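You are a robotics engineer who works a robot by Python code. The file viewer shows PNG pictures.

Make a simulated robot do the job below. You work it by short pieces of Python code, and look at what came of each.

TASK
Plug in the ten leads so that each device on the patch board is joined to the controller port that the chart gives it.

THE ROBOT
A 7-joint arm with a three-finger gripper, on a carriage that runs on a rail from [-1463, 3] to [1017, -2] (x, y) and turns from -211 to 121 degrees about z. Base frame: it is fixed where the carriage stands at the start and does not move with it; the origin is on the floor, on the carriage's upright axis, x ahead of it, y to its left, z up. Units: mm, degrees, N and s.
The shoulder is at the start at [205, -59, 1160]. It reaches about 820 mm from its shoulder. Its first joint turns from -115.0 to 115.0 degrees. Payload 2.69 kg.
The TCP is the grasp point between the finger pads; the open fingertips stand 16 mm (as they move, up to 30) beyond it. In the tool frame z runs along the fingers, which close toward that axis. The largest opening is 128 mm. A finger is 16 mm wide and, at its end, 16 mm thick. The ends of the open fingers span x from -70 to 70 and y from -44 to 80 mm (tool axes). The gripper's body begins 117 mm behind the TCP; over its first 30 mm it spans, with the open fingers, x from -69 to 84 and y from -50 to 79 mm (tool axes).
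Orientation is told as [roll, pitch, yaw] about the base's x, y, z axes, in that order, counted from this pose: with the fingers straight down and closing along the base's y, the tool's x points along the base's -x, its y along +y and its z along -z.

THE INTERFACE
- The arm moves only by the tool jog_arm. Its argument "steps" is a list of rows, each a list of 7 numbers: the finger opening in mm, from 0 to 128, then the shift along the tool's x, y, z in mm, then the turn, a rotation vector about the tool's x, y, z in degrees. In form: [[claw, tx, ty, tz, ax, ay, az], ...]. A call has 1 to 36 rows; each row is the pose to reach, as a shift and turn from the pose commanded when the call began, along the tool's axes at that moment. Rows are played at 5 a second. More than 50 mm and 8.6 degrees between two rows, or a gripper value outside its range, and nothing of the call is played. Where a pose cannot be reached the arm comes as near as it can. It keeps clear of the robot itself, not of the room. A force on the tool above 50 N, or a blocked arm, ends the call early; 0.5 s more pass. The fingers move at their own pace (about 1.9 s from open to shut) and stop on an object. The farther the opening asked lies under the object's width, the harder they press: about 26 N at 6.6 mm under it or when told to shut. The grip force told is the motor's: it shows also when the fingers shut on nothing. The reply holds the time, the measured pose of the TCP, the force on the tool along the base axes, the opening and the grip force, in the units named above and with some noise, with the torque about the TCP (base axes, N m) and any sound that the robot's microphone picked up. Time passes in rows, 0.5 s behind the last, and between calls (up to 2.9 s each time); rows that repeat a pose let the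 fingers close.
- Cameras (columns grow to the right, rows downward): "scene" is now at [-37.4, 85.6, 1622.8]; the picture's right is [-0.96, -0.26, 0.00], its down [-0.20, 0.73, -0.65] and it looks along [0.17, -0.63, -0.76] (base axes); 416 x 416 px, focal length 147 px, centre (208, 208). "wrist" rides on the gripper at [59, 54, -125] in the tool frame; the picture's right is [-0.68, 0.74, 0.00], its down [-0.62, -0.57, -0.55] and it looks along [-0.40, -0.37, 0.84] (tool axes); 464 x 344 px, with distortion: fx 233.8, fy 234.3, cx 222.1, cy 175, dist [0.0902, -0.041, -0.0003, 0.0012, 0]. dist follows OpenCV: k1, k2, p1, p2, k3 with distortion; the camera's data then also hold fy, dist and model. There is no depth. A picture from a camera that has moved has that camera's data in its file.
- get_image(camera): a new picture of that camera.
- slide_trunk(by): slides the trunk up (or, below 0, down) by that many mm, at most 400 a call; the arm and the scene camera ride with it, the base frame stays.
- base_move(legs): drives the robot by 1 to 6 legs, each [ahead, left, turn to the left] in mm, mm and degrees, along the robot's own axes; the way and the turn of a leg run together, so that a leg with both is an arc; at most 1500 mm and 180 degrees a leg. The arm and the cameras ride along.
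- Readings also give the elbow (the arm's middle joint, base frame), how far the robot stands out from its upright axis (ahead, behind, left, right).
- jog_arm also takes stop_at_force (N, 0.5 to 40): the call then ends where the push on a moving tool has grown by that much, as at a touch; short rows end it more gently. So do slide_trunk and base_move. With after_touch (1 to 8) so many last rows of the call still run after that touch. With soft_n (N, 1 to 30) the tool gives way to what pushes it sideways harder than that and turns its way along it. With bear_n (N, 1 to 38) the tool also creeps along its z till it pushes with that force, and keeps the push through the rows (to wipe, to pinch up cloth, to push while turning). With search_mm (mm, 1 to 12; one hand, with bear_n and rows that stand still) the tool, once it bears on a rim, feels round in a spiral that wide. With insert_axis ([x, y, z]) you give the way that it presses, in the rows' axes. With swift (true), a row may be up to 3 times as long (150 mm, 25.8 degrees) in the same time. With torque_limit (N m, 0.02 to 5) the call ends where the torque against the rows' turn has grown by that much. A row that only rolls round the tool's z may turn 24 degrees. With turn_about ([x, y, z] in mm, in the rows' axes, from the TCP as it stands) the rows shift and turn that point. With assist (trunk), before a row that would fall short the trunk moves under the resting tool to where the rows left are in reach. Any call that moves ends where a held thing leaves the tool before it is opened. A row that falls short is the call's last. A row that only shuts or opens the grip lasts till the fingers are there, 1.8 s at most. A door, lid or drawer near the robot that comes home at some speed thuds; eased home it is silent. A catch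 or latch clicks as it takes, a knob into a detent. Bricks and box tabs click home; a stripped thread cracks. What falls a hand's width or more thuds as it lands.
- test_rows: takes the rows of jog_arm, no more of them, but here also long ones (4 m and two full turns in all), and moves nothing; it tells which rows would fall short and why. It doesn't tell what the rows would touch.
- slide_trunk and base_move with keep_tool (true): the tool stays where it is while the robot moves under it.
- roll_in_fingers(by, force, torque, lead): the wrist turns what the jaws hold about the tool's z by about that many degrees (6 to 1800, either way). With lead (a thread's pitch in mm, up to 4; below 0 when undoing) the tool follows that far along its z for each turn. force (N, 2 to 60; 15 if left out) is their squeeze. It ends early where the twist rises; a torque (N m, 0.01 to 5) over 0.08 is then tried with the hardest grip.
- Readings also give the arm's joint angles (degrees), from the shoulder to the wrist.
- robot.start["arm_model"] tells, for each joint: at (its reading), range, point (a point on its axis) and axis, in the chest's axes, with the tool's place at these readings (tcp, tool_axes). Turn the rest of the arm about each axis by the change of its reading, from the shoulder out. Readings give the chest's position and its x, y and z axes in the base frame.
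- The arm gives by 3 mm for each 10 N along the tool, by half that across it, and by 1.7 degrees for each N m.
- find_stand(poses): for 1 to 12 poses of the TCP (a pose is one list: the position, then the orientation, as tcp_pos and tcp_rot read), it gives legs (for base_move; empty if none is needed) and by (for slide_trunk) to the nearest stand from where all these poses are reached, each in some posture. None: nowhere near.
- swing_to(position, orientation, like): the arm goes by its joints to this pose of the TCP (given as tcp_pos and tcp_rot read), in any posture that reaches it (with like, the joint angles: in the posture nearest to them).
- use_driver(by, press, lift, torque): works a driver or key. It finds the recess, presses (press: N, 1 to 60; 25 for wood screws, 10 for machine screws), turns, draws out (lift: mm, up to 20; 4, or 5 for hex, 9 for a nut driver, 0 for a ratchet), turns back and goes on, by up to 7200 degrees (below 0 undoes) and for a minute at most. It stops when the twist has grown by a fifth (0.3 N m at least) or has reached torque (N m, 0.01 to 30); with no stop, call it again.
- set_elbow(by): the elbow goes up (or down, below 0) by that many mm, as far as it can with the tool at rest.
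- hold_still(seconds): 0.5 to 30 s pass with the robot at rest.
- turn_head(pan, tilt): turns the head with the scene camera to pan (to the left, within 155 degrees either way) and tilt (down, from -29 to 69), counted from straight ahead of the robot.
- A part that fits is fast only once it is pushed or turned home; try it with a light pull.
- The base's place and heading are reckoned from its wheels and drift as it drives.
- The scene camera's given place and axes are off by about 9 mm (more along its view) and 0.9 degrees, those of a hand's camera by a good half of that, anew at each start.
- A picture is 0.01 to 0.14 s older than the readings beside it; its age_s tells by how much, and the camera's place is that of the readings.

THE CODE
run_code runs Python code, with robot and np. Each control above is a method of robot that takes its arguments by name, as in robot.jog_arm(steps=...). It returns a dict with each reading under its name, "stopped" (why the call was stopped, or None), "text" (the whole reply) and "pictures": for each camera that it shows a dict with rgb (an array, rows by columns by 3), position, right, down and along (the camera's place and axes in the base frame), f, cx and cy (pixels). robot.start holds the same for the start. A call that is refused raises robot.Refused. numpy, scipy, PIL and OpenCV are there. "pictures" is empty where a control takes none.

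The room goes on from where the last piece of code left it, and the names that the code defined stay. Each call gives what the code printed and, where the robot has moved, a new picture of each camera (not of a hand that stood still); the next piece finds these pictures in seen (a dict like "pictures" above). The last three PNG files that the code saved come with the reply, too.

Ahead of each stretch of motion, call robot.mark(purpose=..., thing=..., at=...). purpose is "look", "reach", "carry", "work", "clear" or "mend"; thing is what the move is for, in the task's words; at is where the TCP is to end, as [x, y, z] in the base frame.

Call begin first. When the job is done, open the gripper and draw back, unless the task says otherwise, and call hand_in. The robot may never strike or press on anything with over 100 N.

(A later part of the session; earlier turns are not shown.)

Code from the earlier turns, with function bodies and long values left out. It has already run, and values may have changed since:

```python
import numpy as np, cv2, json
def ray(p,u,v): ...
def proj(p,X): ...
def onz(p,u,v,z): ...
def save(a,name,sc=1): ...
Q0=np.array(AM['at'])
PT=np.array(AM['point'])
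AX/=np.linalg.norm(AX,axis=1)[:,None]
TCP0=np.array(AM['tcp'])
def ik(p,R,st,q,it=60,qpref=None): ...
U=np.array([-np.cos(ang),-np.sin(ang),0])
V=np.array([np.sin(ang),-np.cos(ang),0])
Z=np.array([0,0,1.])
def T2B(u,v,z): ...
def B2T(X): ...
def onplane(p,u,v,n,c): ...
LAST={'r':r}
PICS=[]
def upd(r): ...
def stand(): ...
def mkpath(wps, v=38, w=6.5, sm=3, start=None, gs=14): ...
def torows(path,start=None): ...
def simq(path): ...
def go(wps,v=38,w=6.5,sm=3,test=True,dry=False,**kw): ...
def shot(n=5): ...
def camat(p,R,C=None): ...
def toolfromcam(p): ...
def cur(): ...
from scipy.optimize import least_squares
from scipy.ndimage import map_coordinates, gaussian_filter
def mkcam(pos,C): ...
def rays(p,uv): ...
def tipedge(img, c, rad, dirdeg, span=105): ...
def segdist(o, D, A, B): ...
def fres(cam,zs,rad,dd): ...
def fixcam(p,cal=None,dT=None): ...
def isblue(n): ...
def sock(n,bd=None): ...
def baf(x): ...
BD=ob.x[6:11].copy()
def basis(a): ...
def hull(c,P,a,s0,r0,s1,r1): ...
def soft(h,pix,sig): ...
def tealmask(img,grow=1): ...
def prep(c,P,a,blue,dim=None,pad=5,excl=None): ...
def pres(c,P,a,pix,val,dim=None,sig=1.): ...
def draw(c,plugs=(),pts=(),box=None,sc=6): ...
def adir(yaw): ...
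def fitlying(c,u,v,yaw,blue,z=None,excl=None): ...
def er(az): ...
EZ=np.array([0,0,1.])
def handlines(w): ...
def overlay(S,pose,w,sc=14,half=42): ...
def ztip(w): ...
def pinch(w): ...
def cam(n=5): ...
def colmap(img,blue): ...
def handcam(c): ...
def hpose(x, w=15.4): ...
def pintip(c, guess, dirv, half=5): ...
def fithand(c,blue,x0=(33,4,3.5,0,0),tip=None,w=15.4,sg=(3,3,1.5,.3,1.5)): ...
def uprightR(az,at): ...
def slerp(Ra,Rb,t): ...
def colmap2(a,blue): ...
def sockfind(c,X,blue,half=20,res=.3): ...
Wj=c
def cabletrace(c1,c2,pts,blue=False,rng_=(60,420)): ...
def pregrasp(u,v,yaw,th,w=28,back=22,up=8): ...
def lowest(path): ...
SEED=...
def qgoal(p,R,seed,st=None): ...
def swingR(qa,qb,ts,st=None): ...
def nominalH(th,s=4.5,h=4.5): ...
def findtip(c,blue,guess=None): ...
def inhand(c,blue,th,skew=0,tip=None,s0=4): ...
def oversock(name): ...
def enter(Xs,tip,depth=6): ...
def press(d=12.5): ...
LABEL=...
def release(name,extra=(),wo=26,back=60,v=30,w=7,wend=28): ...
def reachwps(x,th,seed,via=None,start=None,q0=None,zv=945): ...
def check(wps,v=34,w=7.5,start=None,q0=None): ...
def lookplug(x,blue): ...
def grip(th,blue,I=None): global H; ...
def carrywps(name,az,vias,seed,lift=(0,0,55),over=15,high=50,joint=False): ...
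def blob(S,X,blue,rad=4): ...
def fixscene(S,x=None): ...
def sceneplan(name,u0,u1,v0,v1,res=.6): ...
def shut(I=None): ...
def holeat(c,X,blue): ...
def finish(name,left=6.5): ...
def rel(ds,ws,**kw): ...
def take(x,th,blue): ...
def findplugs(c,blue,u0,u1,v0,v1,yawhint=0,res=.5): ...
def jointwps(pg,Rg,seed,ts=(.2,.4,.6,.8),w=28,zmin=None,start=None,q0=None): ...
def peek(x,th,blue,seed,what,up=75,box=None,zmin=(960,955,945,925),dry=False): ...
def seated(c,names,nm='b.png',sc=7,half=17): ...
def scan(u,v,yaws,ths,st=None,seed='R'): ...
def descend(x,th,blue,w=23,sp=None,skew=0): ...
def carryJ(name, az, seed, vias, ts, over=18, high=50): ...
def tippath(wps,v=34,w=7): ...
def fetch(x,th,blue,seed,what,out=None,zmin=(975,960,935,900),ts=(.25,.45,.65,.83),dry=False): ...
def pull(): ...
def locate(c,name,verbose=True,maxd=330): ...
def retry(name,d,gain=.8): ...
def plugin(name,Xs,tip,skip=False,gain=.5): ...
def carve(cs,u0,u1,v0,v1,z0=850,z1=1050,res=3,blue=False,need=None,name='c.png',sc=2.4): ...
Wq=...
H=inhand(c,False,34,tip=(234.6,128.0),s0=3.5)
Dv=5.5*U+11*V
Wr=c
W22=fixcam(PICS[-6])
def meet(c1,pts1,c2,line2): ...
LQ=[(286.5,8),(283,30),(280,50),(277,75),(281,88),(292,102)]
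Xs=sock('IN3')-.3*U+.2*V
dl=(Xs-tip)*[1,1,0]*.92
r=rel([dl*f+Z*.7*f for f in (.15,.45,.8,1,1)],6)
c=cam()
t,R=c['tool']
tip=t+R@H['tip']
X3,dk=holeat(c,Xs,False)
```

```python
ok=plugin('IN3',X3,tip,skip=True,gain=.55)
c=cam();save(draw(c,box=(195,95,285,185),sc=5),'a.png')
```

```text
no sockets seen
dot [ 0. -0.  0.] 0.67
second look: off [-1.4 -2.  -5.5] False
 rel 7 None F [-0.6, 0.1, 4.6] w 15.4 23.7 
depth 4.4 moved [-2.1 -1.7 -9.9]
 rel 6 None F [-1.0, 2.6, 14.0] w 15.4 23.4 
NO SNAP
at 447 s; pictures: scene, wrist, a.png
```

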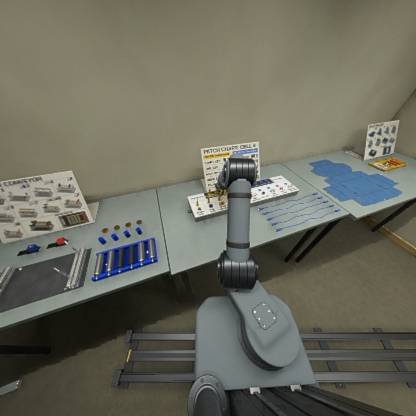

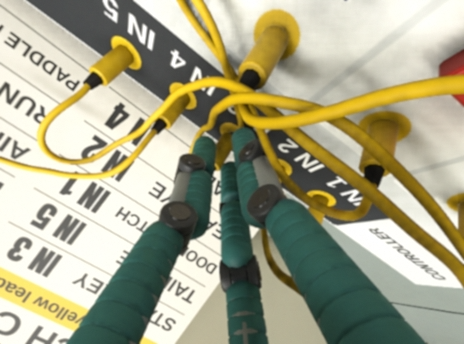

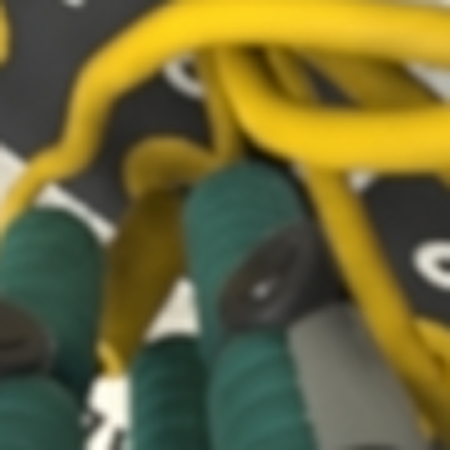

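```python
def where():
    r=LAST['r'];t,R=c['tool'];F=np.array(r['force']);T=np.array(r['wrist_torque'])*1000
    tq=t+R@H['tip'];f3=t+R@(er(90)*15.7+EZ*21.5)
    print('tip',B2T(tq),'third',B2T(f3),'T',T,'plug',np.cross(tq+8*Z-t,F).round(),'finger',np.cross(f3-8*Z-t,F).round())
where();c=cam(10)
a=draw(c,box=(208,108,258,153),sc=13).astype(float)
homeIN5=fixcam(PICS[70]);b=draw(Wj,box=(208,108,258,153),sc=13).astype(float)
save(np.hstack([a**.8*3.6,b**.8*3.3]),'a.png')
```

```text
tip [246.25 167.87 840.82] third [240.24 144.94 862.74] T [-250.  -10.  -50.] plug [-224.   18.  -19.] finger [92. 40. -1.]
at 450 s; pictures: a.png
```

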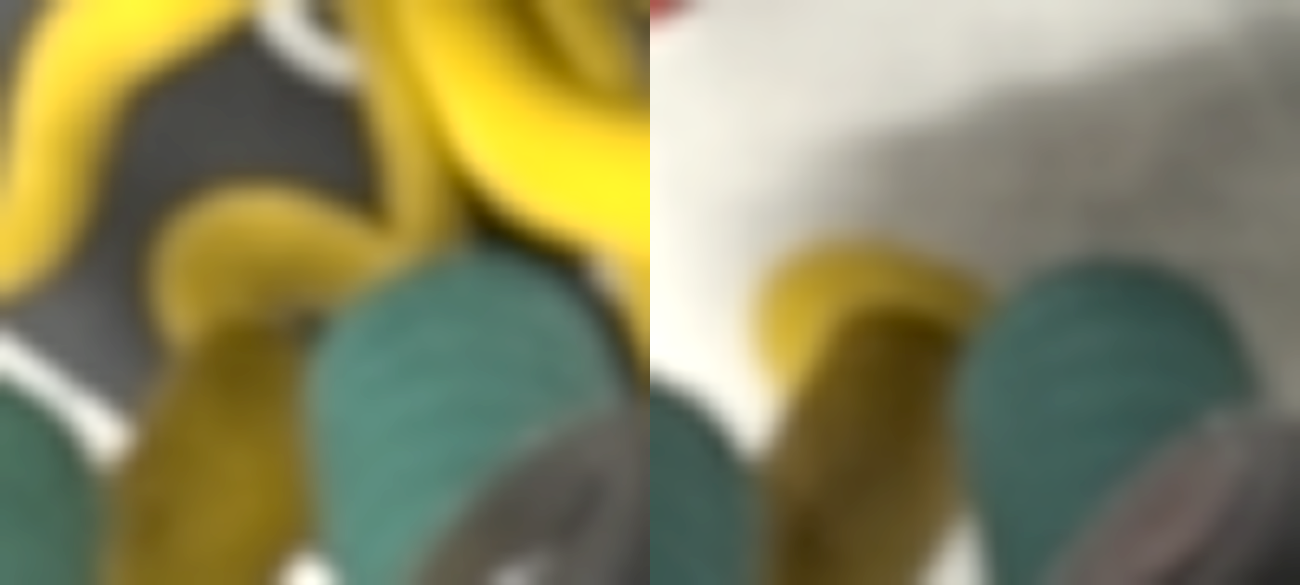

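```python
robot.mark(purpose='work',thing='plug into port IN 3',at=list(cur()[0]-4*Z))
r=rel([-Z*z for z in (1.5,3,4.2,4.2)],6);c=cam();where()
if 'snap' in str(r.get('heard')):
    r=pull()
save(draw(c,box=(208,108,258,153),sc=10).astype(float)**.8*3.6,'a.png')
```

```text
rel 4 None F [-1.3, 3.5, 18.2] w 15.4 23.7 
tip [244.79 169.3  839.2 ] third [238.71 146.28 861.02] T [-330.    0.  -40.] plug [-291.   24.  -25.] finger [121.  52.  -1.]
at 454 s; pictures: scene, wrist, a.png
```

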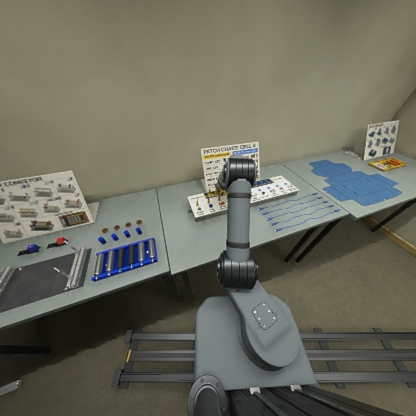

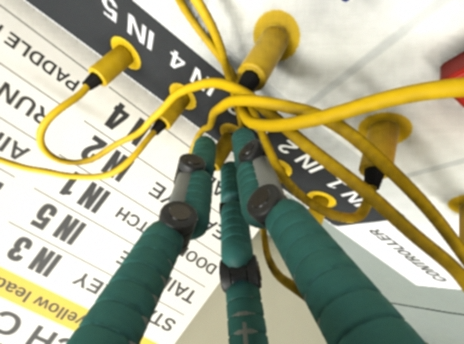

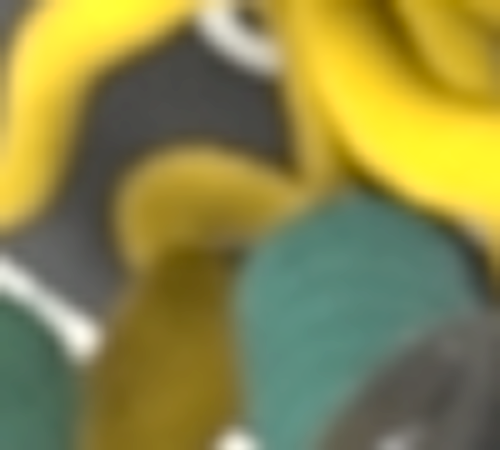

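```python
robot.mark(purpose='mend',thing='plug into port IN 3, with a strand under it',at=list(cur()[0]))
r=rel([Z*z for z in (6,12,17,22,27)],6);print(r['stopped'])
c=cam(2);t,R=c['tool'];tip=t+R@H['tip'];up=BD[2]+30-tip[2]
Dv=(sock('IN3')-13*U-11*V-tip)*[1,1,0]
r=rel([Z*up*f for f in (.2,.5,.8)]+[Z*up+Dv*.3,Z*up+Dv*.75,Z*(up-3)+Dv]+[Z*(up-z)+Dv for z in (9,15,20,24,25.5)],6);print(r['stopped'])
c=cam();t,R=c['tool'];tip=t+R@H['tip'];print(B2T(tip)-B2T(sock('IN3')))
save(draw(c,[],[sock('IN3'),tip],box=(180,90,280,185),sc=7).astype(float)**.85*2.5,'a.png')
```

```text
rel 5 None F [0.2, -0.3, 1.0] w 15.4 23.3 
None
 rel 11 None F [-0.1, 0.9, -0.3] w 15.4 23.7 
None
[-13.72 -11.49   5.65]
at 462 s; pictures: scene, wrist, a.png
```

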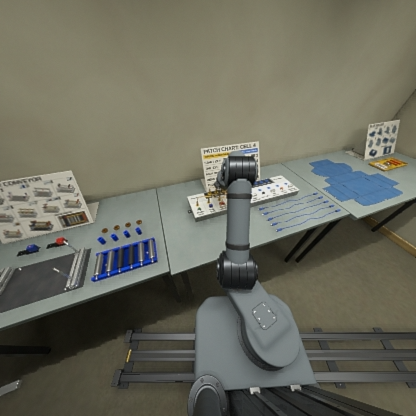

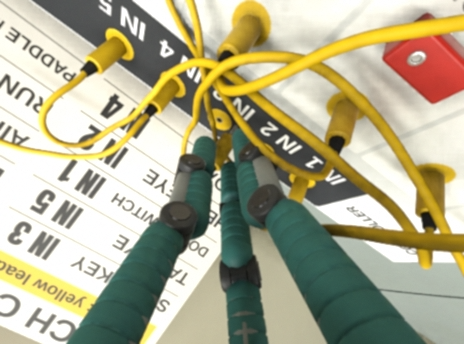

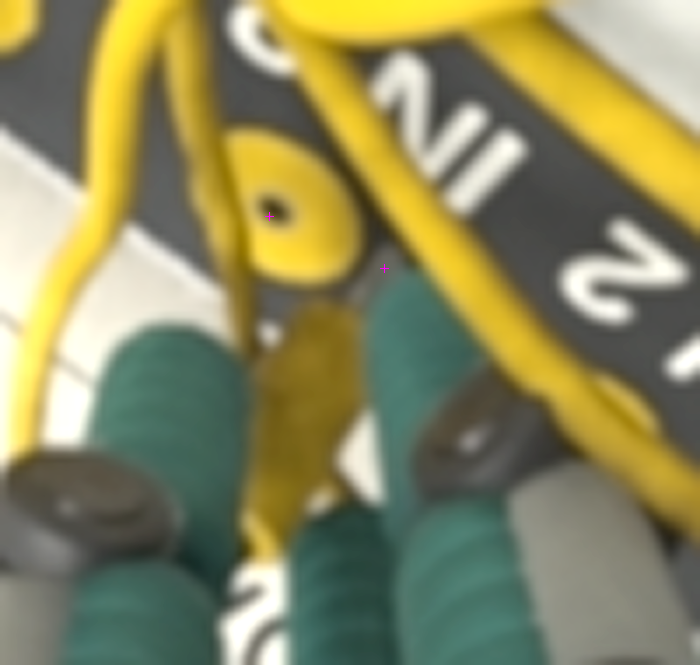

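```python
X3,dk=holeat(c,sock('IN3'),False);print(B2T(X3),dk)
dl=(X3-tip)*[1,1,0]*.95
r=rel([-Z*1.5,-Z*2.6+dl*.08]+[dl*f-Z*2.6 for f in (.25,.45,.65,.82,.95,1,1)],6,stop_at_force=6);print(r['stopped'])
c=cam();t,R=c['tool'];tip=t+R@H['tip'];X4,dk=holeat(c,X3,False);print(B2T(tip),B2T(X4),dk)
save(draw(c,[],[X4,tip],box=(195,100,270,180),sc=8).astype(float)**.85*2.5,'a.png')
```

```text
[246.   165.26 847.78] 0.65431154
 rel 9 None F [-0.1, 0.1, 0.2] w 15.4 23.5 
None
[244.49 165.51 851.2 ] [245.59 168.41 847.78] 0.5846559
at 466 s; pictures: scene, wrist, a.png
```

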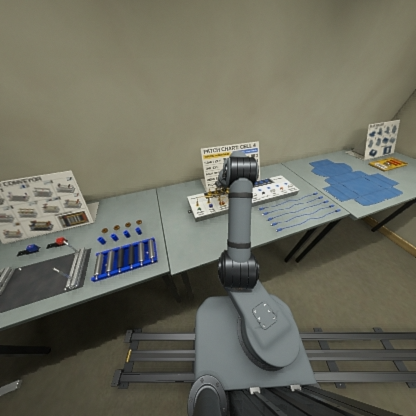

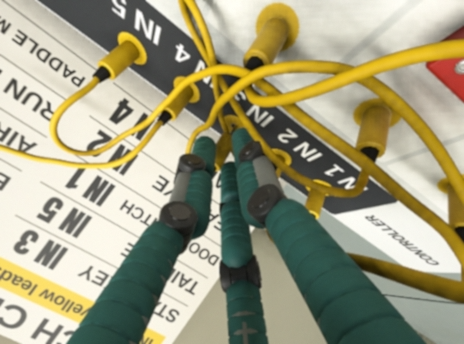

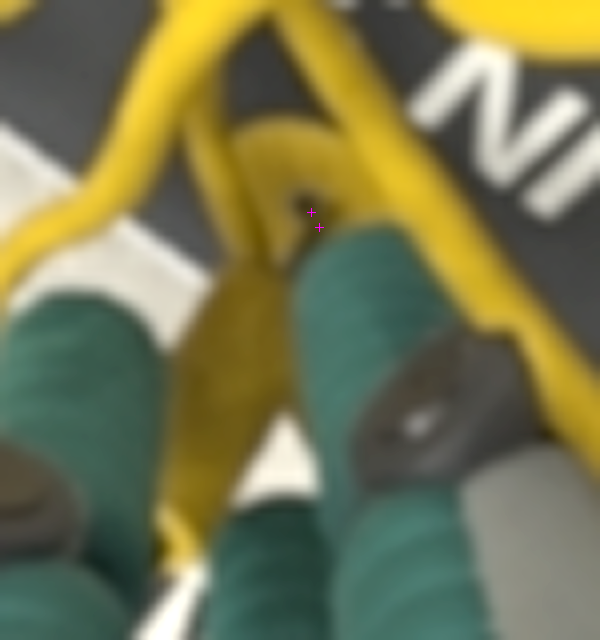

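```python
Xh=sock('IN3')-.3*U;p,R=cur();Ri=uprightR(-42,H['a']);Rm=slerp(R,Ri,.5)
def tw(du,dv,h,Rk): return (Xh+du*U+dv*V+h*Z-Rk@H['tip'],Rk,6)
wps=[tw(-3,-3,32,R),tw(10,3,36,Rm),tw(19,5,30,Ri),tw(19,5,4,Ri)]
if check(wps,10,5):
    r=go(wps,v=10,w=5);c=cam();t,R=c['tool'];tip=t+R@H['tip'];print(B2T(tip)-B2T(Xh))
    A1=draw(c,[],[Xh,tip],box=(205,95,295,175),sc=6)
    dl=(Xh-tip)*[1,1,0]*.97+Z*(Xh[2]+4.5-tip[2])
    r=rel([dl*f for f in (.08,.22,.4,.58,.75,.9,1,1)],6,stop_at_force=6)
    c=cam();t,R=c['tool'];tip=t+R@H['tip'];X4,dk=holeat(c,Xh,False);print(B2T(tip),B2T(X4),dk)
    save(np.hstack([A1,draw(c,[],[X4,tip],box=(205,95,295,175),sc=6)]).astype(float)**.85*2.5,'a.png')
```

```text
15 rows; every row is in reach | end [-39.  39.  48.  66. -36.  42. -59.] err 0.2 step [3. 2. 2. 4. 7. 3. 9.]
go 15 rows; stopped None err 1.8 mm 0.4 deg F [-0.4, 0.4, 0.9] w 15.3 24.4 q [-40.8, 41.7, 48.7, 65.8, -35.2, 41.4, -60.4] chest 1031.9
[20.56  4.77  4.59]
 rel 8 None F [-0.6, 0.0, -0.1] w 15.3 23.8 
[247.14 169.26 851.75] [245.5  162.96 847.78] 0.28376114
at 476 s; pictures: scene, wrist, a.png
```

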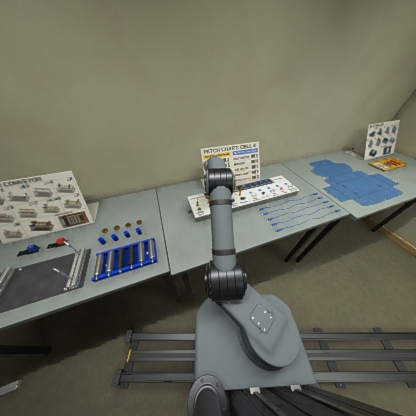

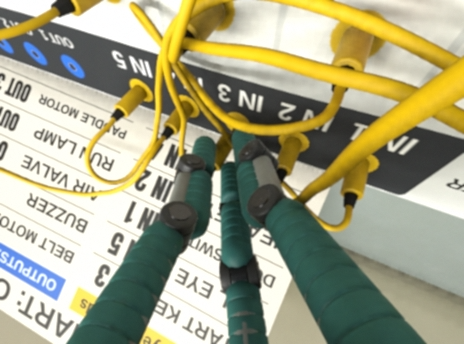

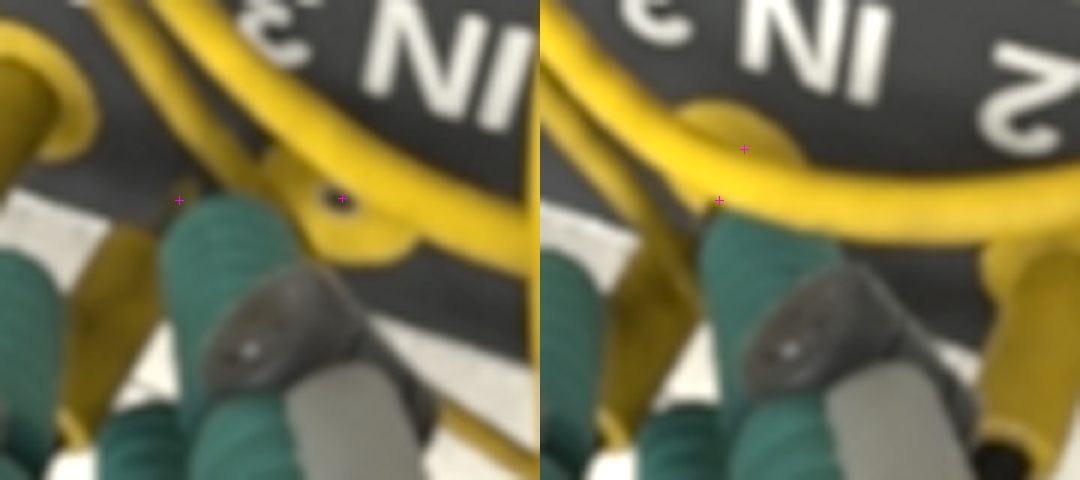

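```python
img=c['rgb'];g=gaussian_filter(img[...,0].astype(float),.5);c0=proj(c,Xh)[0];E=[]
for a_ in np.radians(np.arange(-135,-10,8)):
    ts=np.arange(7,19,.1);pr=map_coordinates(g,[c0[1]+ts*np.sin(a_),c0[0]+ts*np.cos(a_)],order=1);gr=np.gradient(gaussian_filter(pr,4));i=gr.argmin()
    if gr[i]<-1 and pr[-1]<110: E.append(onz(c,c0[0]+ts[i]*np.cos(a_),c0[1]+ts[i]*np.sin(a_),BD[2]))
E=B2T(np.array(E))[:,:2];oo=least_squares(lambda x:np.linalg.norm(E-x,axis=1)-11.1,B2T(Xh)[:2],loss='soft_l1',f_scale=.3);print(len(E),oo.x,np.std(oo.fun),B2T(tip))
X5=T2B(*oo.x,BD[2]);d=X5-tip;h=-d[2];dl=d*[1,1,0]*.55
robot.mark(purpose='work',thing='plug into port IN 3',at=list(cur()[0]+d-11*Z))
if np.linalg.norm(d[:2])<4:
    zs=[h*.15,h*.4]+list(np.arange(h-1.5,h+5.6,1.75))
    r=rel([dl*min(1,k/1.5)-Z*z for k,z in enumerate(zs,1)],6,stop_at_force=7)
    c=cam(3);t,R=c['tool'];tq=t+R@H['tip'];dep=tip[2]-tq[2]-h;print('depth',dep,B2T(tq)-B2T(tip))
    ok=dep>1.8 and not r['stopped'] and finish('IN3',11.5-dep)
    c=cam();save(draw(c,box=(195,95,285,185),sc=5),'a.png')
```

```text
12 [246.78 167.21] 0.06300579939004826 [247.14 169.26 851.75]
 rel 7 None F [-0.1, -1.5, 3.4] w 15.3 24.2 
depth 3.326181666118714 [-1.07 -2.28 -7.3 ]
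 rel 6 None F [1.2, 1.1, 8.6] w 15.3 23.3 snap
 rel 4 None F [-1.1, -0.4, 2.6] w 15.3 23.7 
 rel 3 None F [0.0, -0.3, -1.9] w 15.3 24.0 
holds
at 484 s; pictures: scene, wrist, a.png
```

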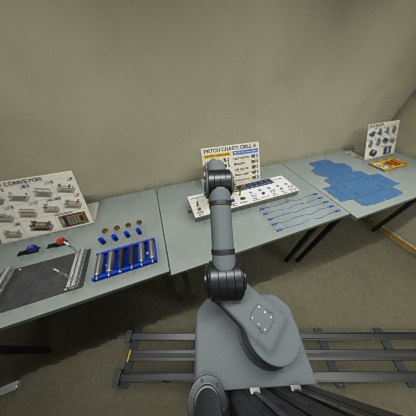

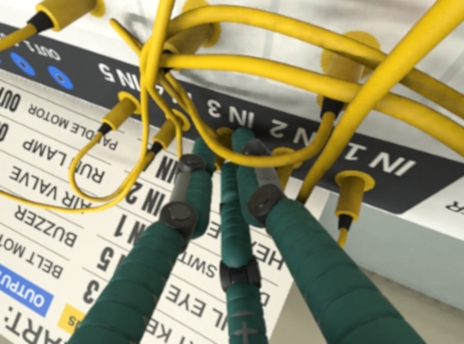

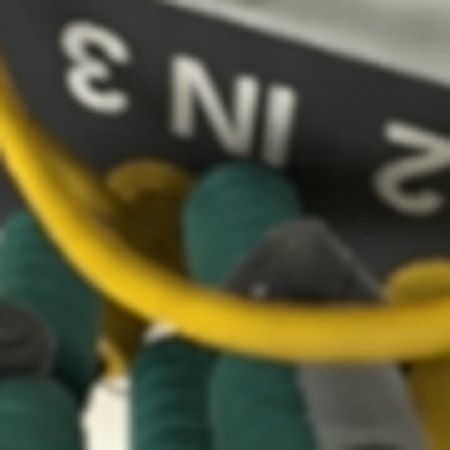

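```python
def release_slow(name,dist=110,more=70,wo=25):
    p,R=cur();robot.mark(purpose='clear',thing='plug in '+LABEL[name],at=list(p-(dist+more)*R[:,2]))
    r=rel([-Z*.8,-Z*.8],[20,wo])
    r=rel([-R[:,2]*d for d in np.arange(5,dist+1,5)],wo,stop_at_force=7)
    if r['stopped']: print(r['stopped']);return False
    if more:
        p,R=cur();r=go([(p-more*R[:,2],R,28)],v=25)
    return True
ok=release_slow('IN3',100,75);c=cam();save(c['rgb'],'b.png',2)
```

```text
rel 2 None F [-0.1, 0.1, 1.6] w 25.2 0.0 
 rel 20 None F [-0.8, 0.1, 0.6] w 25.2 0.1 
go 7 rows; stopped None err 1.7 mm 0.5 deg F [-1.0, 0.1, 1.0] w 27.5 0.0 q [-49.5, 44.0, 24.2, 79.4, -38.7, 56.5, -63.1] chest 1030.4
at 494 s; pictures: scene, wrist, b.png
```

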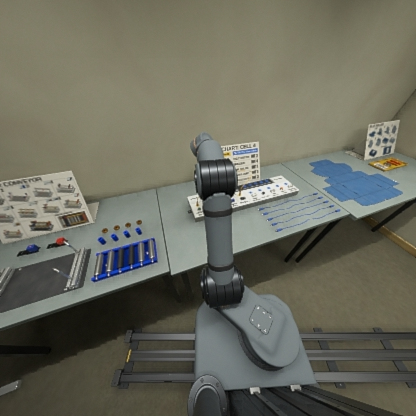

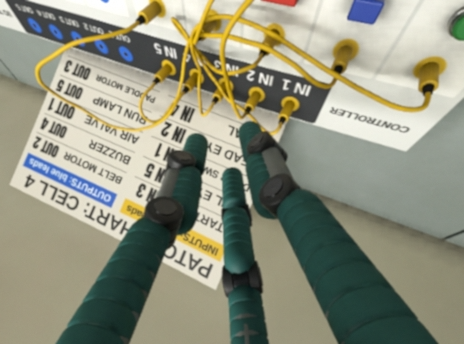

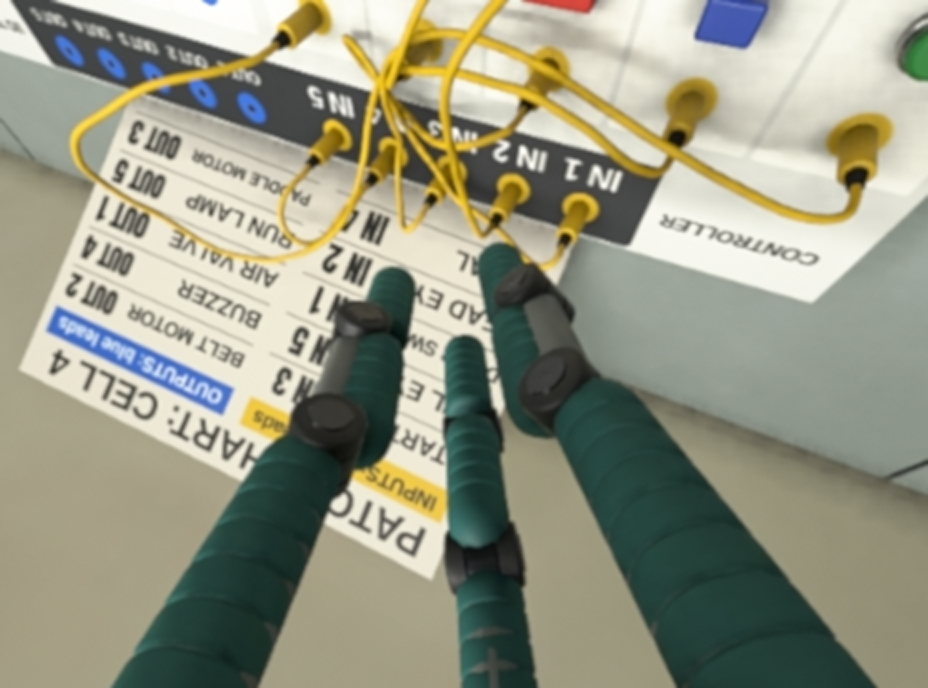

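```python
p,R=cur();robot.mark(purpose='reach',thing='right plug of the first blue lead',at=list(pregrasp(852,-43,0,33,back=0,up=0)[0]))
r=go([(p-120*V-10*Z,R,28)],v=34)
def drive(xto):
    x0,y0,h=LAST['r']['robot x, y, heading'];d=np.array([xto-x0,0]);h=np.radians(h)
    r=upd(robot.base_move(legs=[[float(d@[np.cos(h),np.sin(h)]),float(d@[-np.sin(h),np.cos(h)]),0]]));print('base',r['stopped'],r['robot x, y, heading'],r['chest position']);return r
r=drive(190)
c=cam();print(B2T(c['tool'][0]));Xs,sh,_=locate(c,'D7',maxd=420)
Sx=sceneplan('c.png',380,920,-270,60,.7)
```

```text
go 7 rows; stopped None err 4.5 mm 0.1 deg F [-0.4, 0.0, -0.6] w 27.5 0.0 q [-59.9, 62.3, 5.7, 108.8, -34.0, 41.0, -62.4] chest 1030.2
base None [180.8, 2.2, -87.3] [179.2, -0.9, 1028.9]
[ 419.36 -136.88 1018.45]
no sockets seen
at 498 s; pictures: scene, wrist, c.png
```

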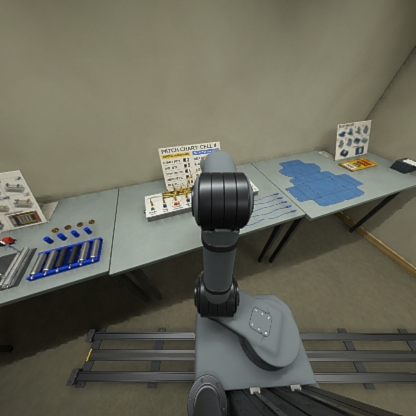

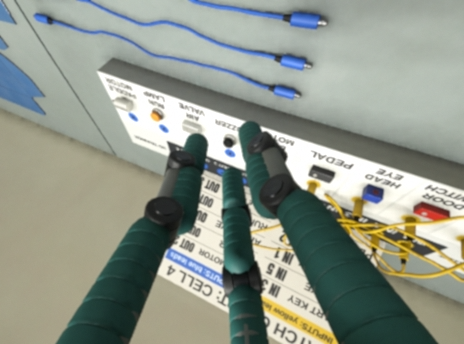

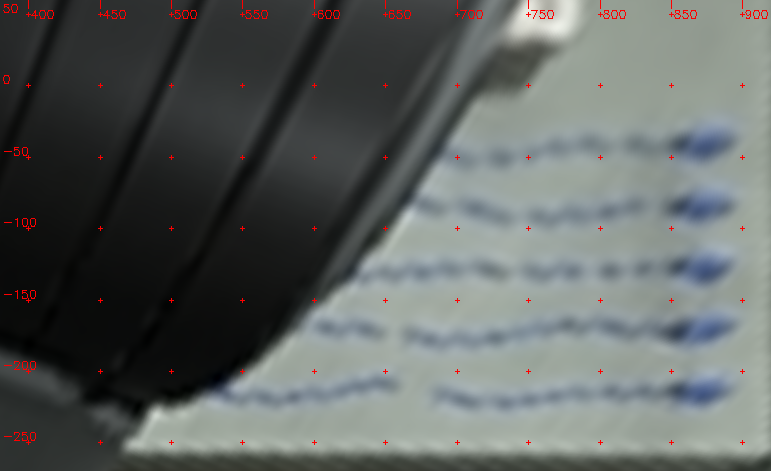

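```python
for n in ('D7','D9','D10'):
    f,a=sockfind(c,sock(n),True)
    if f: print(n,(B2T(f['ring'])-B2T(sock(n))).round(1),round(f['q'],2),round(f['dark'],2))
for g in [(441,-40,180),(441,-83,180),(441,-127,180),(856,-43,0)]: print(fitlying(c,*g,True))
SEED['R']=[5,-5,70,45,-80,95,-165]
for th in (33,38):
  for v_ in (-43,-86,-130,-173,-216):
    print(th,v_,*qgoal(*pregrasp(856,v_,0,th,back=0,up=0),'R'),*qgoal(*pregrasp(856,v_,0,th,back=32,up=46),'R'))
```

```text
D7 [ 0.8 -3.   0. ] 0.94 0.22
D9 [-0.1 -2.8  0. ] 0.99 0.18
D10 [-0.2 -2.9  0. ] 0.99 0.19
(array([440.3 , -39.23, 180.56]), 0.11336479483572118)
(array([439.67, -82.5 , 180.66]), 0.11740774553204746)
(array([ 439.1 , -128.05,  183.16]), 0.10765173524057409)
(array([856.78, -41.95,  -4.86]), 0.13108517185023624)
33 -43 [   1.95    9.55   71.9    53.66  -91.35   57.06 -172.  ] 11.692102387986894 [   2.92    5.42   59.83   65.15  -91.26   60.01 -172.  ] 14.968769148102217
33 -86 [  17.92   -9.54   66.16   65.88  -93.68   59.59 -165.89] 0.011504142734058148 [  16.54  -10.72   55.58   72.47  -90.52   63.07 -171.23] 0.0027212747480162463
33 -130 [  22.28  -12.98   59.38   82.64 -101.89   57.2  -152.35] 0.0016458814623651734 [  20.41  -13.69   48.63   88.24  -96.62   59.9  -159.6 ] 0.0024824242240353424
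33 -173 [  26.52  -16.12   54.41   95.7  -109.73   56.57 -141.38] 0.09272524827555677 [  24.14  -16.34   43.1   101.   -102.8    58.15 -149.84] 0.1809418809500098
33 -216 [  30.95  -19.29   50.53  106.8  -117.41   57.17 -131.95] 0.030463745780012676 [  28.04  -18.99   38.47  112.06 -109.14   57.4  -141.15] 0.0473148261850276
38 -43 [   8.95    1.86   68.02   58.44  -86.67   54.24 -172.  ] 19.361191960814477 [   6.27    2.68   56.35   68.81  -86.98   56.03 -172.  ] 24.90078100063637
38 -86 [  12.94   -1.19   64.1    65.25  -86.2    54.54 -172.  ] 2.268407919887779 [  16.64   -8.97   52.14   75.64  -86.09   58.08 -172.  ] 10.239825420184747
38 -130 [  22.66  -11.62   57.61   80.28  -92.6    52.81 -160.5 ] 0.0030871019077593066 [  20.86  -12.15   47.09   84.75  -86.97   56.55 -169.06] 0.006347168246458027
38 -173 [  26.87  -14.59   52.25   93.6  -100.96   50.76 -148.74] 0.05334369329983531 [  24.53  -14.54   41.13   97.81  -93.14   53.38 -159.03] 0.1501217054512821
38 -216 [  31.3   -17.6    47.98  104.86 -109.46   50.18 -138.35] 0.008186624927041905 [  28.33  -16.86   36.06  109.    -99.68   51.35 -150.01] 0.027815360687265103
at 498 s; pictures: none, as the robot has not moved
```

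```python
import inspect
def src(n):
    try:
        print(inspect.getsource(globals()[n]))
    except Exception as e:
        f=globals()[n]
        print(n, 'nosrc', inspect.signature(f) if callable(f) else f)
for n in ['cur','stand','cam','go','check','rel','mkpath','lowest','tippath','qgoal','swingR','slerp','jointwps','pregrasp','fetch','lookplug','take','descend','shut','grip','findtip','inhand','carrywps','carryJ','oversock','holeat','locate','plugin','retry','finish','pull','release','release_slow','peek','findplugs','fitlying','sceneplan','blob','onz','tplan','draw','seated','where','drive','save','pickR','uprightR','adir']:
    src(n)
print(SEED)
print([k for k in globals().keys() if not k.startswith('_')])
```

```text
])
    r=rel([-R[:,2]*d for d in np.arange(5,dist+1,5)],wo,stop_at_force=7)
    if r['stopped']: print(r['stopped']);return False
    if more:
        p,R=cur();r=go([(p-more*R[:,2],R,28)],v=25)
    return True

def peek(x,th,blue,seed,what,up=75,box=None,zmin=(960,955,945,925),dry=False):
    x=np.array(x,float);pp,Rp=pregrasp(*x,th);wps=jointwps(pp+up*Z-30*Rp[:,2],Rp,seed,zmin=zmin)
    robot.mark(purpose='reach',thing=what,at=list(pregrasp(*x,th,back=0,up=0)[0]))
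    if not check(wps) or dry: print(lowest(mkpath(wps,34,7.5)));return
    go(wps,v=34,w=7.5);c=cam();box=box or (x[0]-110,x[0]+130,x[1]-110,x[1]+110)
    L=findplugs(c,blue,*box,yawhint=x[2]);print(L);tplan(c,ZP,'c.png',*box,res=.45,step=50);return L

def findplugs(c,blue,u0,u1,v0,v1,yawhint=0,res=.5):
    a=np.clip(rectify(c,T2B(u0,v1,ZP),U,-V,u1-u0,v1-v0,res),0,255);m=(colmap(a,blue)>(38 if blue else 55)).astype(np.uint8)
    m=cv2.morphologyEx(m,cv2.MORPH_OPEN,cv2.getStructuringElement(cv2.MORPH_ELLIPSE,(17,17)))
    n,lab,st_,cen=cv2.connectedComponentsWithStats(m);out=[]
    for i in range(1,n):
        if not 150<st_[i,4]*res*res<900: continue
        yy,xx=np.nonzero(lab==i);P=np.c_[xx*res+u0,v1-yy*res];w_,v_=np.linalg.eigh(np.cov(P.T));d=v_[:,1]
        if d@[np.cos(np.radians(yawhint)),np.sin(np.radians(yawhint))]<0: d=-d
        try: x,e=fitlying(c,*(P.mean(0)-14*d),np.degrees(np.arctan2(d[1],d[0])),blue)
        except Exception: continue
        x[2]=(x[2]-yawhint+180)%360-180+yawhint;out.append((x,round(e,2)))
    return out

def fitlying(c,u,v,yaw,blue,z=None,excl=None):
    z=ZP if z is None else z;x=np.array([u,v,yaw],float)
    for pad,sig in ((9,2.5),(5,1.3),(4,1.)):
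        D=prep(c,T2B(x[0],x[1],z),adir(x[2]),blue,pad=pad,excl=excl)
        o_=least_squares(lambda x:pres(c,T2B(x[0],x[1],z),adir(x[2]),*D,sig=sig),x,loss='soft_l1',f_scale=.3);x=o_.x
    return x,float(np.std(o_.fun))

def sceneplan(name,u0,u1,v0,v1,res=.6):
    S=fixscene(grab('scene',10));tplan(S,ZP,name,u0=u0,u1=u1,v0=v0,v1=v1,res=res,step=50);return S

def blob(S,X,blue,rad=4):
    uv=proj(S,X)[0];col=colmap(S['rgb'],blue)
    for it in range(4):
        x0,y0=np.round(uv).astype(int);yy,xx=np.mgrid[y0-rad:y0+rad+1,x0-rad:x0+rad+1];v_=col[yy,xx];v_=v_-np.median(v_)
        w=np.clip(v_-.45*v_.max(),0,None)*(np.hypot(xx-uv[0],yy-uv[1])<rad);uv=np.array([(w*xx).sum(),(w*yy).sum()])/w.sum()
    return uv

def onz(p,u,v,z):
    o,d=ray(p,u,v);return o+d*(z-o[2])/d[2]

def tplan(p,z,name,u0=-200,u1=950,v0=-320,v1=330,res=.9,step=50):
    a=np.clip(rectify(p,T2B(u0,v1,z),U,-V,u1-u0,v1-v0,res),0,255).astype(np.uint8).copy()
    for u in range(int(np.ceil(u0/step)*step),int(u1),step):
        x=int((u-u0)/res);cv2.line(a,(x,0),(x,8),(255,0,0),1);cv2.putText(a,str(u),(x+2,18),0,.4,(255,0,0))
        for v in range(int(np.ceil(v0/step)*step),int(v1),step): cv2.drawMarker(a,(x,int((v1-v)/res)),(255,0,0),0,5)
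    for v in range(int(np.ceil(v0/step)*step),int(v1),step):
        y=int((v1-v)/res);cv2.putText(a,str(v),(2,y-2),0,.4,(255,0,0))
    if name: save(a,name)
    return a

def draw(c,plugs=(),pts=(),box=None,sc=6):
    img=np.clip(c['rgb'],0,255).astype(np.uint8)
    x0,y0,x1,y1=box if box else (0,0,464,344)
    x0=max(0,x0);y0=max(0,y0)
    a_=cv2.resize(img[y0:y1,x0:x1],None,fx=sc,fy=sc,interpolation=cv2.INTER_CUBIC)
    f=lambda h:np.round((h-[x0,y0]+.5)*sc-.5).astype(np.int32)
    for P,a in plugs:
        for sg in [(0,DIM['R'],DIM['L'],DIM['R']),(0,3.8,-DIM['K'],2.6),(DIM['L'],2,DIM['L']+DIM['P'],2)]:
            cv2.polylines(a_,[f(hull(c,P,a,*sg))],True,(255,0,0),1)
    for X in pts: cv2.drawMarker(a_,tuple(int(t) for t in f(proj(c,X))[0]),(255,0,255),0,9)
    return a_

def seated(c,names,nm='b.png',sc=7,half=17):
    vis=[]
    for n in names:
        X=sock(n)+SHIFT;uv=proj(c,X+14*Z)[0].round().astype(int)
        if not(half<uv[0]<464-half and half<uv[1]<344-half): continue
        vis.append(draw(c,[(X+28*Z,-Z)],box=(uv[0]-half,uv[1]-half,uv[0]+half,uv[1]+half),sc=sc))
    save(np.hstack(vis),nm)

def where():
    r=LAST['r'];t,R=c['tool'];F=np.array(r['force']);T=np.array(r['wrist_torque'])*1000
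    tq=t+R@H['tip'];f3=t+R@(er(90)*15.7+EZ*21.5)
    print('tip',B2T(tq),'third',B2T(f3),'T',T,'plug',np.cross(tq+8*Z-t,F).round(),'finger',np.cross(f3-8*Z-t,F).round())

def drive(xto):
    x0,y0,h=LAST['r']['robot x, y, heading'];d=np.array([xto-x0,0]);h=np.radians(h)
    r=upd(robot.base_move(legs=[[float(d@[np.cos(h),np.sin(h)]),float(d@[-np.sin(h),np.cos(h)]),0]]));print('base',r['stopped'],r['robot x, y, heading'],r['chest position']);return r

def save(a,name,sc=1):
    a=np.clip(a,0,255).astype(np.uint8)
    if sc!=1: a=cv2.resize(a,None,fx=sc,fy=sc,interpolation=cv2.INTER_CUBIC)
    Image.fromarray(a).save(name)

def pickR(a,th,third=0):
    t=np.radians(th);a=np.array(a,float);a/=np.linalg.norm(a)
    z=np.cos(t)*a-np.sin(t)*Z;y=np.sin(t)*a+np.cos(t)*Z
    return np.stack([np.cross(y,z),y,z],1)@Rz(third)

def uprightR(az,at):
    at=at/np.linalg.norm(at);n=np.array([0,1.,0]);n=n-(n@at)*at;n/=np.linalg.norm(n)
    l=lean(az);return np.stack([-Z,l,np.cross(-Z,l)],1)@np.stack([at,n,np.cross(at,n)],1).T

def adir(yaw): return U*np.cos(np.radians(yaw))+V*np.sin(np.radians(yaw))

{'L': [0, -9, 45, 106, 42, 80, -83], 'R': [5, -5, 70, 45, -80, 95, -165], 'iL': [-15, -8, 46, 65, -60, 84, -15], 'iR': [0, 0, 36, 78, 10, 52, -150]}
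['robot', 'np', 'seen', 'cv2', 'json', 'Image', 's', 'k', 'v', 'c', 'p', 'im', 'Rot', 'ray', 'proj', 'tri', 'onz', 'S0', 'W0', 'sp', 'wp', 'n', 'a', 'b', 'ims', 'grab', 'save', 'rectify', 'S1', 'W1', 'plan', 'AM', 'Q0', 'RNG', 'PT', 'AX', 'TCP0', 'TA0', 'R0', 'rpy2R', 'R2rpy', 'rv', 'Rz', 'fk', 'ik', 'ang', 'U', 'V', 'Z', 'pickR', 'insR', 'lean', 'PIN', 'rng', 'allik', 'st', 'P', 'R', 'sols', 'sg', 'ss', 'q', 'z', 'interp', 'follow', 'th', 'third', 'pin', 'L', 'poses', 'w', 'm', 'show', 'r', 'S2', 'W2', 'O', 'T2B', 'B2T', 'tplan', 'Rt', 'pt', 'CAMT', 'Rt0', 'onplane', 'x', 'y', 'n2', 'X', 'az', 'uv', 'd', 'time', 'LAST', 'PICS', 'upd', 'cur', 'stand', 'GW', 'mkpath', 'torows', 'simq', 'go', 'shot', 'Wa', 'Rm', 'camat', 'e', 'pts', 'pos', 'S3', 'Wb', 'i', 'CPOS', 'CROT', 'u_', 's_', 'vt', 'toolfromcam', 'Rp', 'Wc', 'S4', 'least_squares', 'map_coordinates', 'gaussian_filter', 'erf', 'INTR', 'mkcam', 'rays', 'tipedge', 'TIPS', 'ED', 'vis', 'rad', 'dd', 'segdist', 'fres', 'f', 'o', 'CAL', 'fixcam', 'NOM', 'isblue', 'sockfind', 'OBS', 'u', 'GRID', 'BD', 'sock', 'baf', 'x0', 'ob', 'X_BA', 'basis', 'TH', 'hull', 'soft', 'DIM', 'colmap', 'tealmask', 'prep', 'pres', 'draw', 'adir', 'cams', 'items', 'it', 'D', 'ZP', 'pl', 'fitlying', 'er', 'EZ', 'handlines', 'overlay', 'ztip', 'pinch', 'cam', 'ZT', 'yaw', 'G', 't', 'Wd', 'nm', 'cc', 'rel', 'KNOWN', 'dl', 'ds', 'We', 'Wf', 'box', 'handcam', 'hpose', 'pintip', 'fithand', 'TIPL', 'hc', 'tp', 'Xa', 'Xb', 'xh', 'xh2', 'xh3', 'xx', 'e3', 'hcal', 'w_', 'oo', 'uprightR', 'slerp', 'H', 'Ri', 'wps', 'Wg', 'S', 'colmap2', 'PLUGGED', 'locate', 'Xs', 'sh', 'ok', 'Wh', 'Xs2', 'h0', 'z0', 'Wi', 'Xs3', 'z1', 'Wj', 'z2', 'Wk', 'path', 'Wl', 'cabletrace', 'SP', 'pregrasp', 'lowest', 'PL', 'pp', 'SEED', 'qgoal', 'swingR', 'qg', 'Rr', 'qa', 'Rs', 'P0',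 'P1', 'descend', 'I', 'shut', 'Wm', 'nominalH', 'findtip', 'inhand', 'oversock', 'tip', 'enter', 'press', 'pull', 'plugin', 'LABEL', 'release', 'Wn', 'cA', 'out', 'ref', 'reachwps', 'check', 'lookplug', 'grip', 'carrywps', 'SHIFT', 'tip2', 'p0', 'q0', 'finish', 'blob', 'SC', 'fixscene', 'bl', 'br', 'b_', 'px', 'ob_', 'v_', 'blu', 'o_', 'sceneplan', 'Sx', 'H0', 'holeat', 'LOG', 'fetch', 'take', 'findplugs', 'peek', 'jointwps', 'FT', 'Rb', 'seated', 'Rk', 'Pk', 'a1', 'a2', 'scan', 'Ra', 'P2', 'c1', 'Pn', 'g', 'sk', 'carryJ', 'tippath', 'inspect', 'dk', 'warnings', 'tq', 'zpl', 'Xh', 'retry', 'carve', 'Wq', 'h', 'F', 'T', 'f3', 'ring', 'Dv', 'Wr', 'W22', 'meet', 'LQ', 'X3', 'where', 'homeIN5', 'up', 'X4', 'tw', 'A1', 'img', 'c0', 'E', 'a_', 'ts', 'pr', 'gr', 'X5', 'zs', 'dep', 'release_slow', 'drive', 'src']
at 498 s; pictures: none, as the robot has not moved
```

```python
S=sceneplan('a.png',250,950,-300,260,res=.7)
save(S['rgb'],'b.png',2)
c=cam();save(c['rgb'],'c.png',2)
print(LAST['r']['text'])
print(stand())
print(PT,AX,Q0,TCP0)
```

```text
time: 497.9
tcp_pos: [258.2, -569.6, 1018.2]
tcp_rot: [-34.8, 0.7, -22.7]
force: [0.1, -0.2, 0.2]
wrist_torque: [0.0, -0.02, 0.0]
width: 27.5
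grip_force: 0.1
joint angles: [-59.9, 62.2, 5.8, 108.6, -34.1, 41.2, -62.4]
elbow: [324.2, -196.5, 1312.2]
trunk travel left (down, up): [-647.0, 343.0]
robot x, y, heading: [180.8, 2.2, -87.3]
stands out: [613.0, 219.0, 1052.0, 1856.0]
chest position: [179.2, -0.9, 1028.9]
chest axes: [[0.0436, -0.9991, -0.0001], [0.9991, 0.0436, 0.0003], [-0.0003, -0.0002, 1.0]]
head pan, tilt: [-2.0, 45.1]
stops so far: 1, the hardest at 52 N
(179.2, -0.9, -87.3, 1028.9)
[[  60.     0.  -100. ]
 [ 205.4  -59.2  -20. ]
 [ 205.4  -59.2    0. ]
 [ 297.   -98.8  271.6]
 [ 371.4 -131.1  286.5]
 [ 512.  -191.9  245.9]
 [ 512.  -191.9  175.9]] [[ 0.    0.   -1.  ]
 [ 0.    0.   -1.  ]
 [ 0.4   0.92  0.  ]
 [ 0.4   0.92  0.  ]
 [ 0.89 -0.38 -0.26]
 [ 0.66  0.56 -0.5 ]
 [ 0.    0.   -1.  ]] [ 22.16   1.24  13.2   91.62 -26.37  89.54 -49.76] [ 512.2 -191.8  -34.1]
at 498 s; pictures: a.png, b.png, c.png
```

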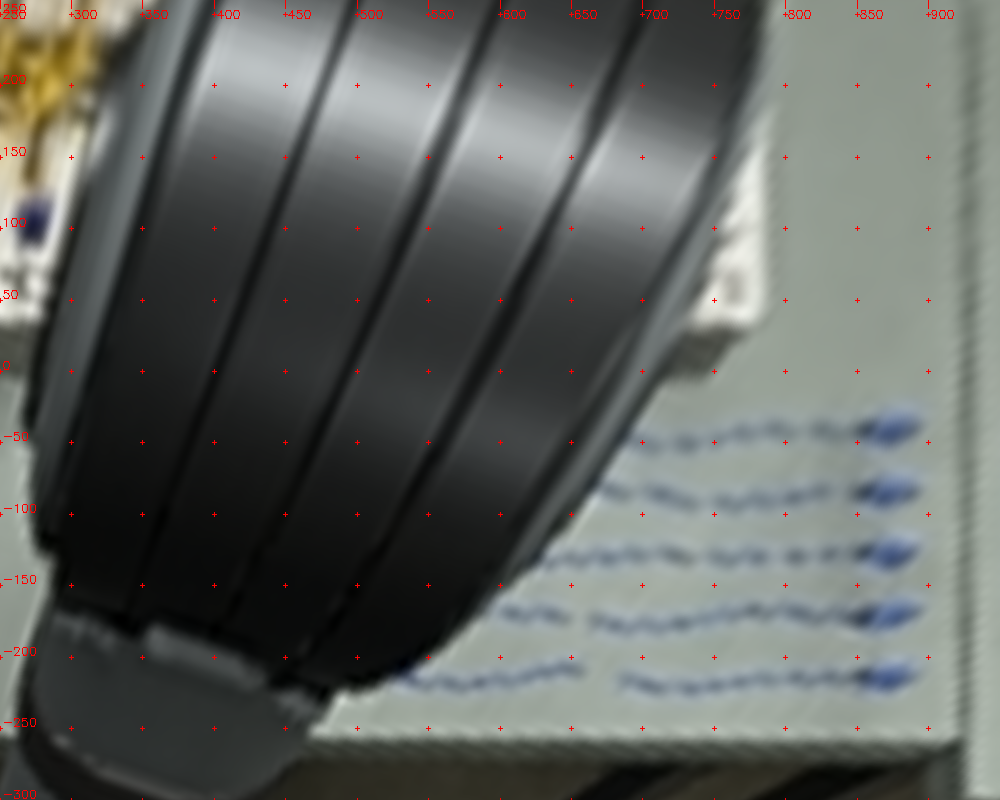

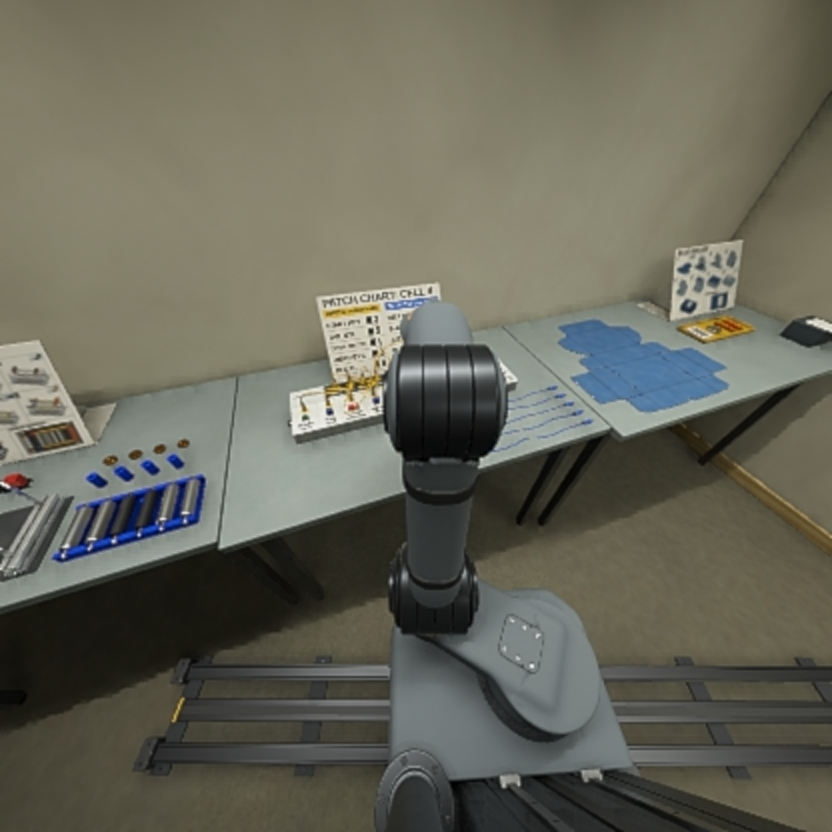

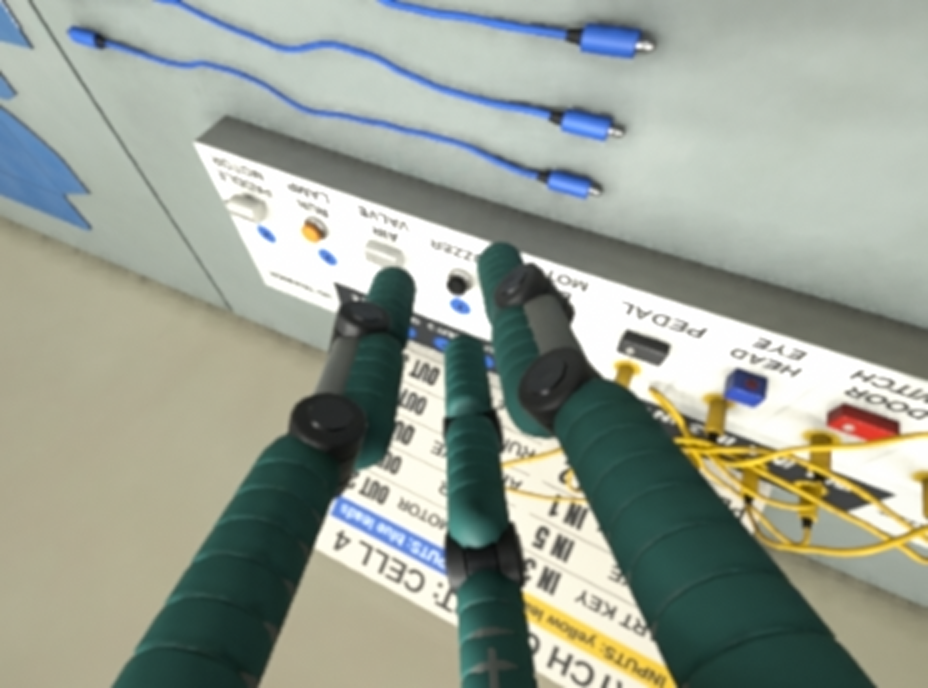

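```python
st0=stand()
def best(p,R,st,seeds):
    b=None
    for s_ in seeds:
        q,e=ik(p,R,st,s_,it=150)
        if b is None or e<b[1]-.3: b=(q,e)
    return b
for dx in (0,-60,60):
  for dz in (0,60,120):
    st_=(st0[0]+dx,st0[1],st0[2],st0[3]+dz)
    for th in (31,34):
        row=[]
        for sk in (0,4):
            pp,Rp=pregrasp(856,-42,sk,th,back=0,up=0)
            q,e=best(pp,Rp,st_,[SEED['R']])
            row.append((sk,q.round().astype(int).tolist(),round(e,1)))
        print(dx,dz,th,row)
```

```text
0 0 31 [(0, [3, 8, 74, 52, -93, 59, -172], np.float64(9.1)), (4, [9, 1, 72, 54, -93, 57, -172], np.float64(0.4))]
0 0 34 [(0, [5, 6, 71, 55, -90, 57, -172], np.float64(13.7)), (4, [10, 0, 70, 57, -91, 55, -172], np.float64(5.5))]
0 60 31 [(0, [12, -4, 85, 41, -93, 62, -172], np.float64(6.2)), (4, [15, -7, 83, 46, -94, 59, -170], np.float64(0.1))]
0 60 34 [(0, [4, 7, 82, 45, -90, 57, -172], np.float64(10.5)), (4, [10, 0, 81, 47, -90, 55, -172], np.float64(1.6))]
0 120 31 [(0, [13, -6, 97, 29, -92, 62, -172], np.float64(12.1)), (4, [9, 0, 96, 30, -93, 57, -172], np.float64(1.6))]
0 120 34 [(0, [14, -5, 93, 33, -89, 59, -172], np.float64(13.5)), (4, [10, 0, 93, 34, -90, 54, -172], np.float64(3.7))]
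-60 0 31 [(0, [0, 5, 73, 52, -92, 65, -172], np.float64(6.6)), (4, [12, -10, 72, 55, -92, 65, -172], np.float64(0.2))]
-60 0 34 [(0, [-2, 8, 71, 56, -90, 61, -172], np.float64(11.7)), (4, [5, 0, 69, 58, -90, 60, -172], np.float64(3.3))]
-60 60 31 [(0, [3, 0, 84, 42, -92, 66, -172], np.float64(4.2)), (4, [11, -9, 82, 48, -94, 64, -168], np.float64(0.0))]
-60 60 34 [(0, [-1, 7, 81, 45, -89, 62, -172], np.float64(7.8)), (4, [11, -9, 80, 48, -89, 62, -172], np.float64(0.0))]
-60 120 31 [(0, [10, -8, 96, 30, -92, 67, -172], np.float64(10.0)), (4, [8, -5, 95, 32, -93, 64, -171], np.float64(0.1))]
-60 120 34 [(0, [10, -8, 93, 33, -89, 65, -172], np.float64(10.9)), (4, [5, 0, 92, 35, -90, 60, -172], np.float64(1.0))]
60 0 31 [(0, [7, 9, 75, 50, -94, 54, -172], np.float64(13.6)), (4, [14, 1, 74, 52, -94, 52, -172], np.float64(4.5))]
60 0 34 [(0, [11, 4, 72, 53, -91, 52, -172], np.float64(18.2)), (4, [22, -9, 71, 55, -91, 52, -172], np.float64(11.5))]
60 60 31 [(0, [20, -7, 85, 40, -93, 58, -172], np.float64(12.2)), (4, [14, 1, 85, 41, -94, 52, -172], np.float64(2.5))]
60 60 34 [(0, [20, -7, 83, 43, -91, 55, -172], np.float64(16.1)), (4, [10, 7, 82, 45, -92, 48, -172], np.float64(8.0))]
60 120 31 [(0, [17, -4, 97, 28, -93, 56, -172], np.float64(17.7)), (4, [9, 7, 97, 29, -94, 50, -172], np.float64(8.6))]
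60 120 34 [(0, [19, -6, 94, 32, -90, 54, -172], np.float64(19.9)), (4, [11, 6, 93, 33, -91, 48, -172], np.float64(11.2))]
at 498 s; pictures: none, as the robot has not moved
```

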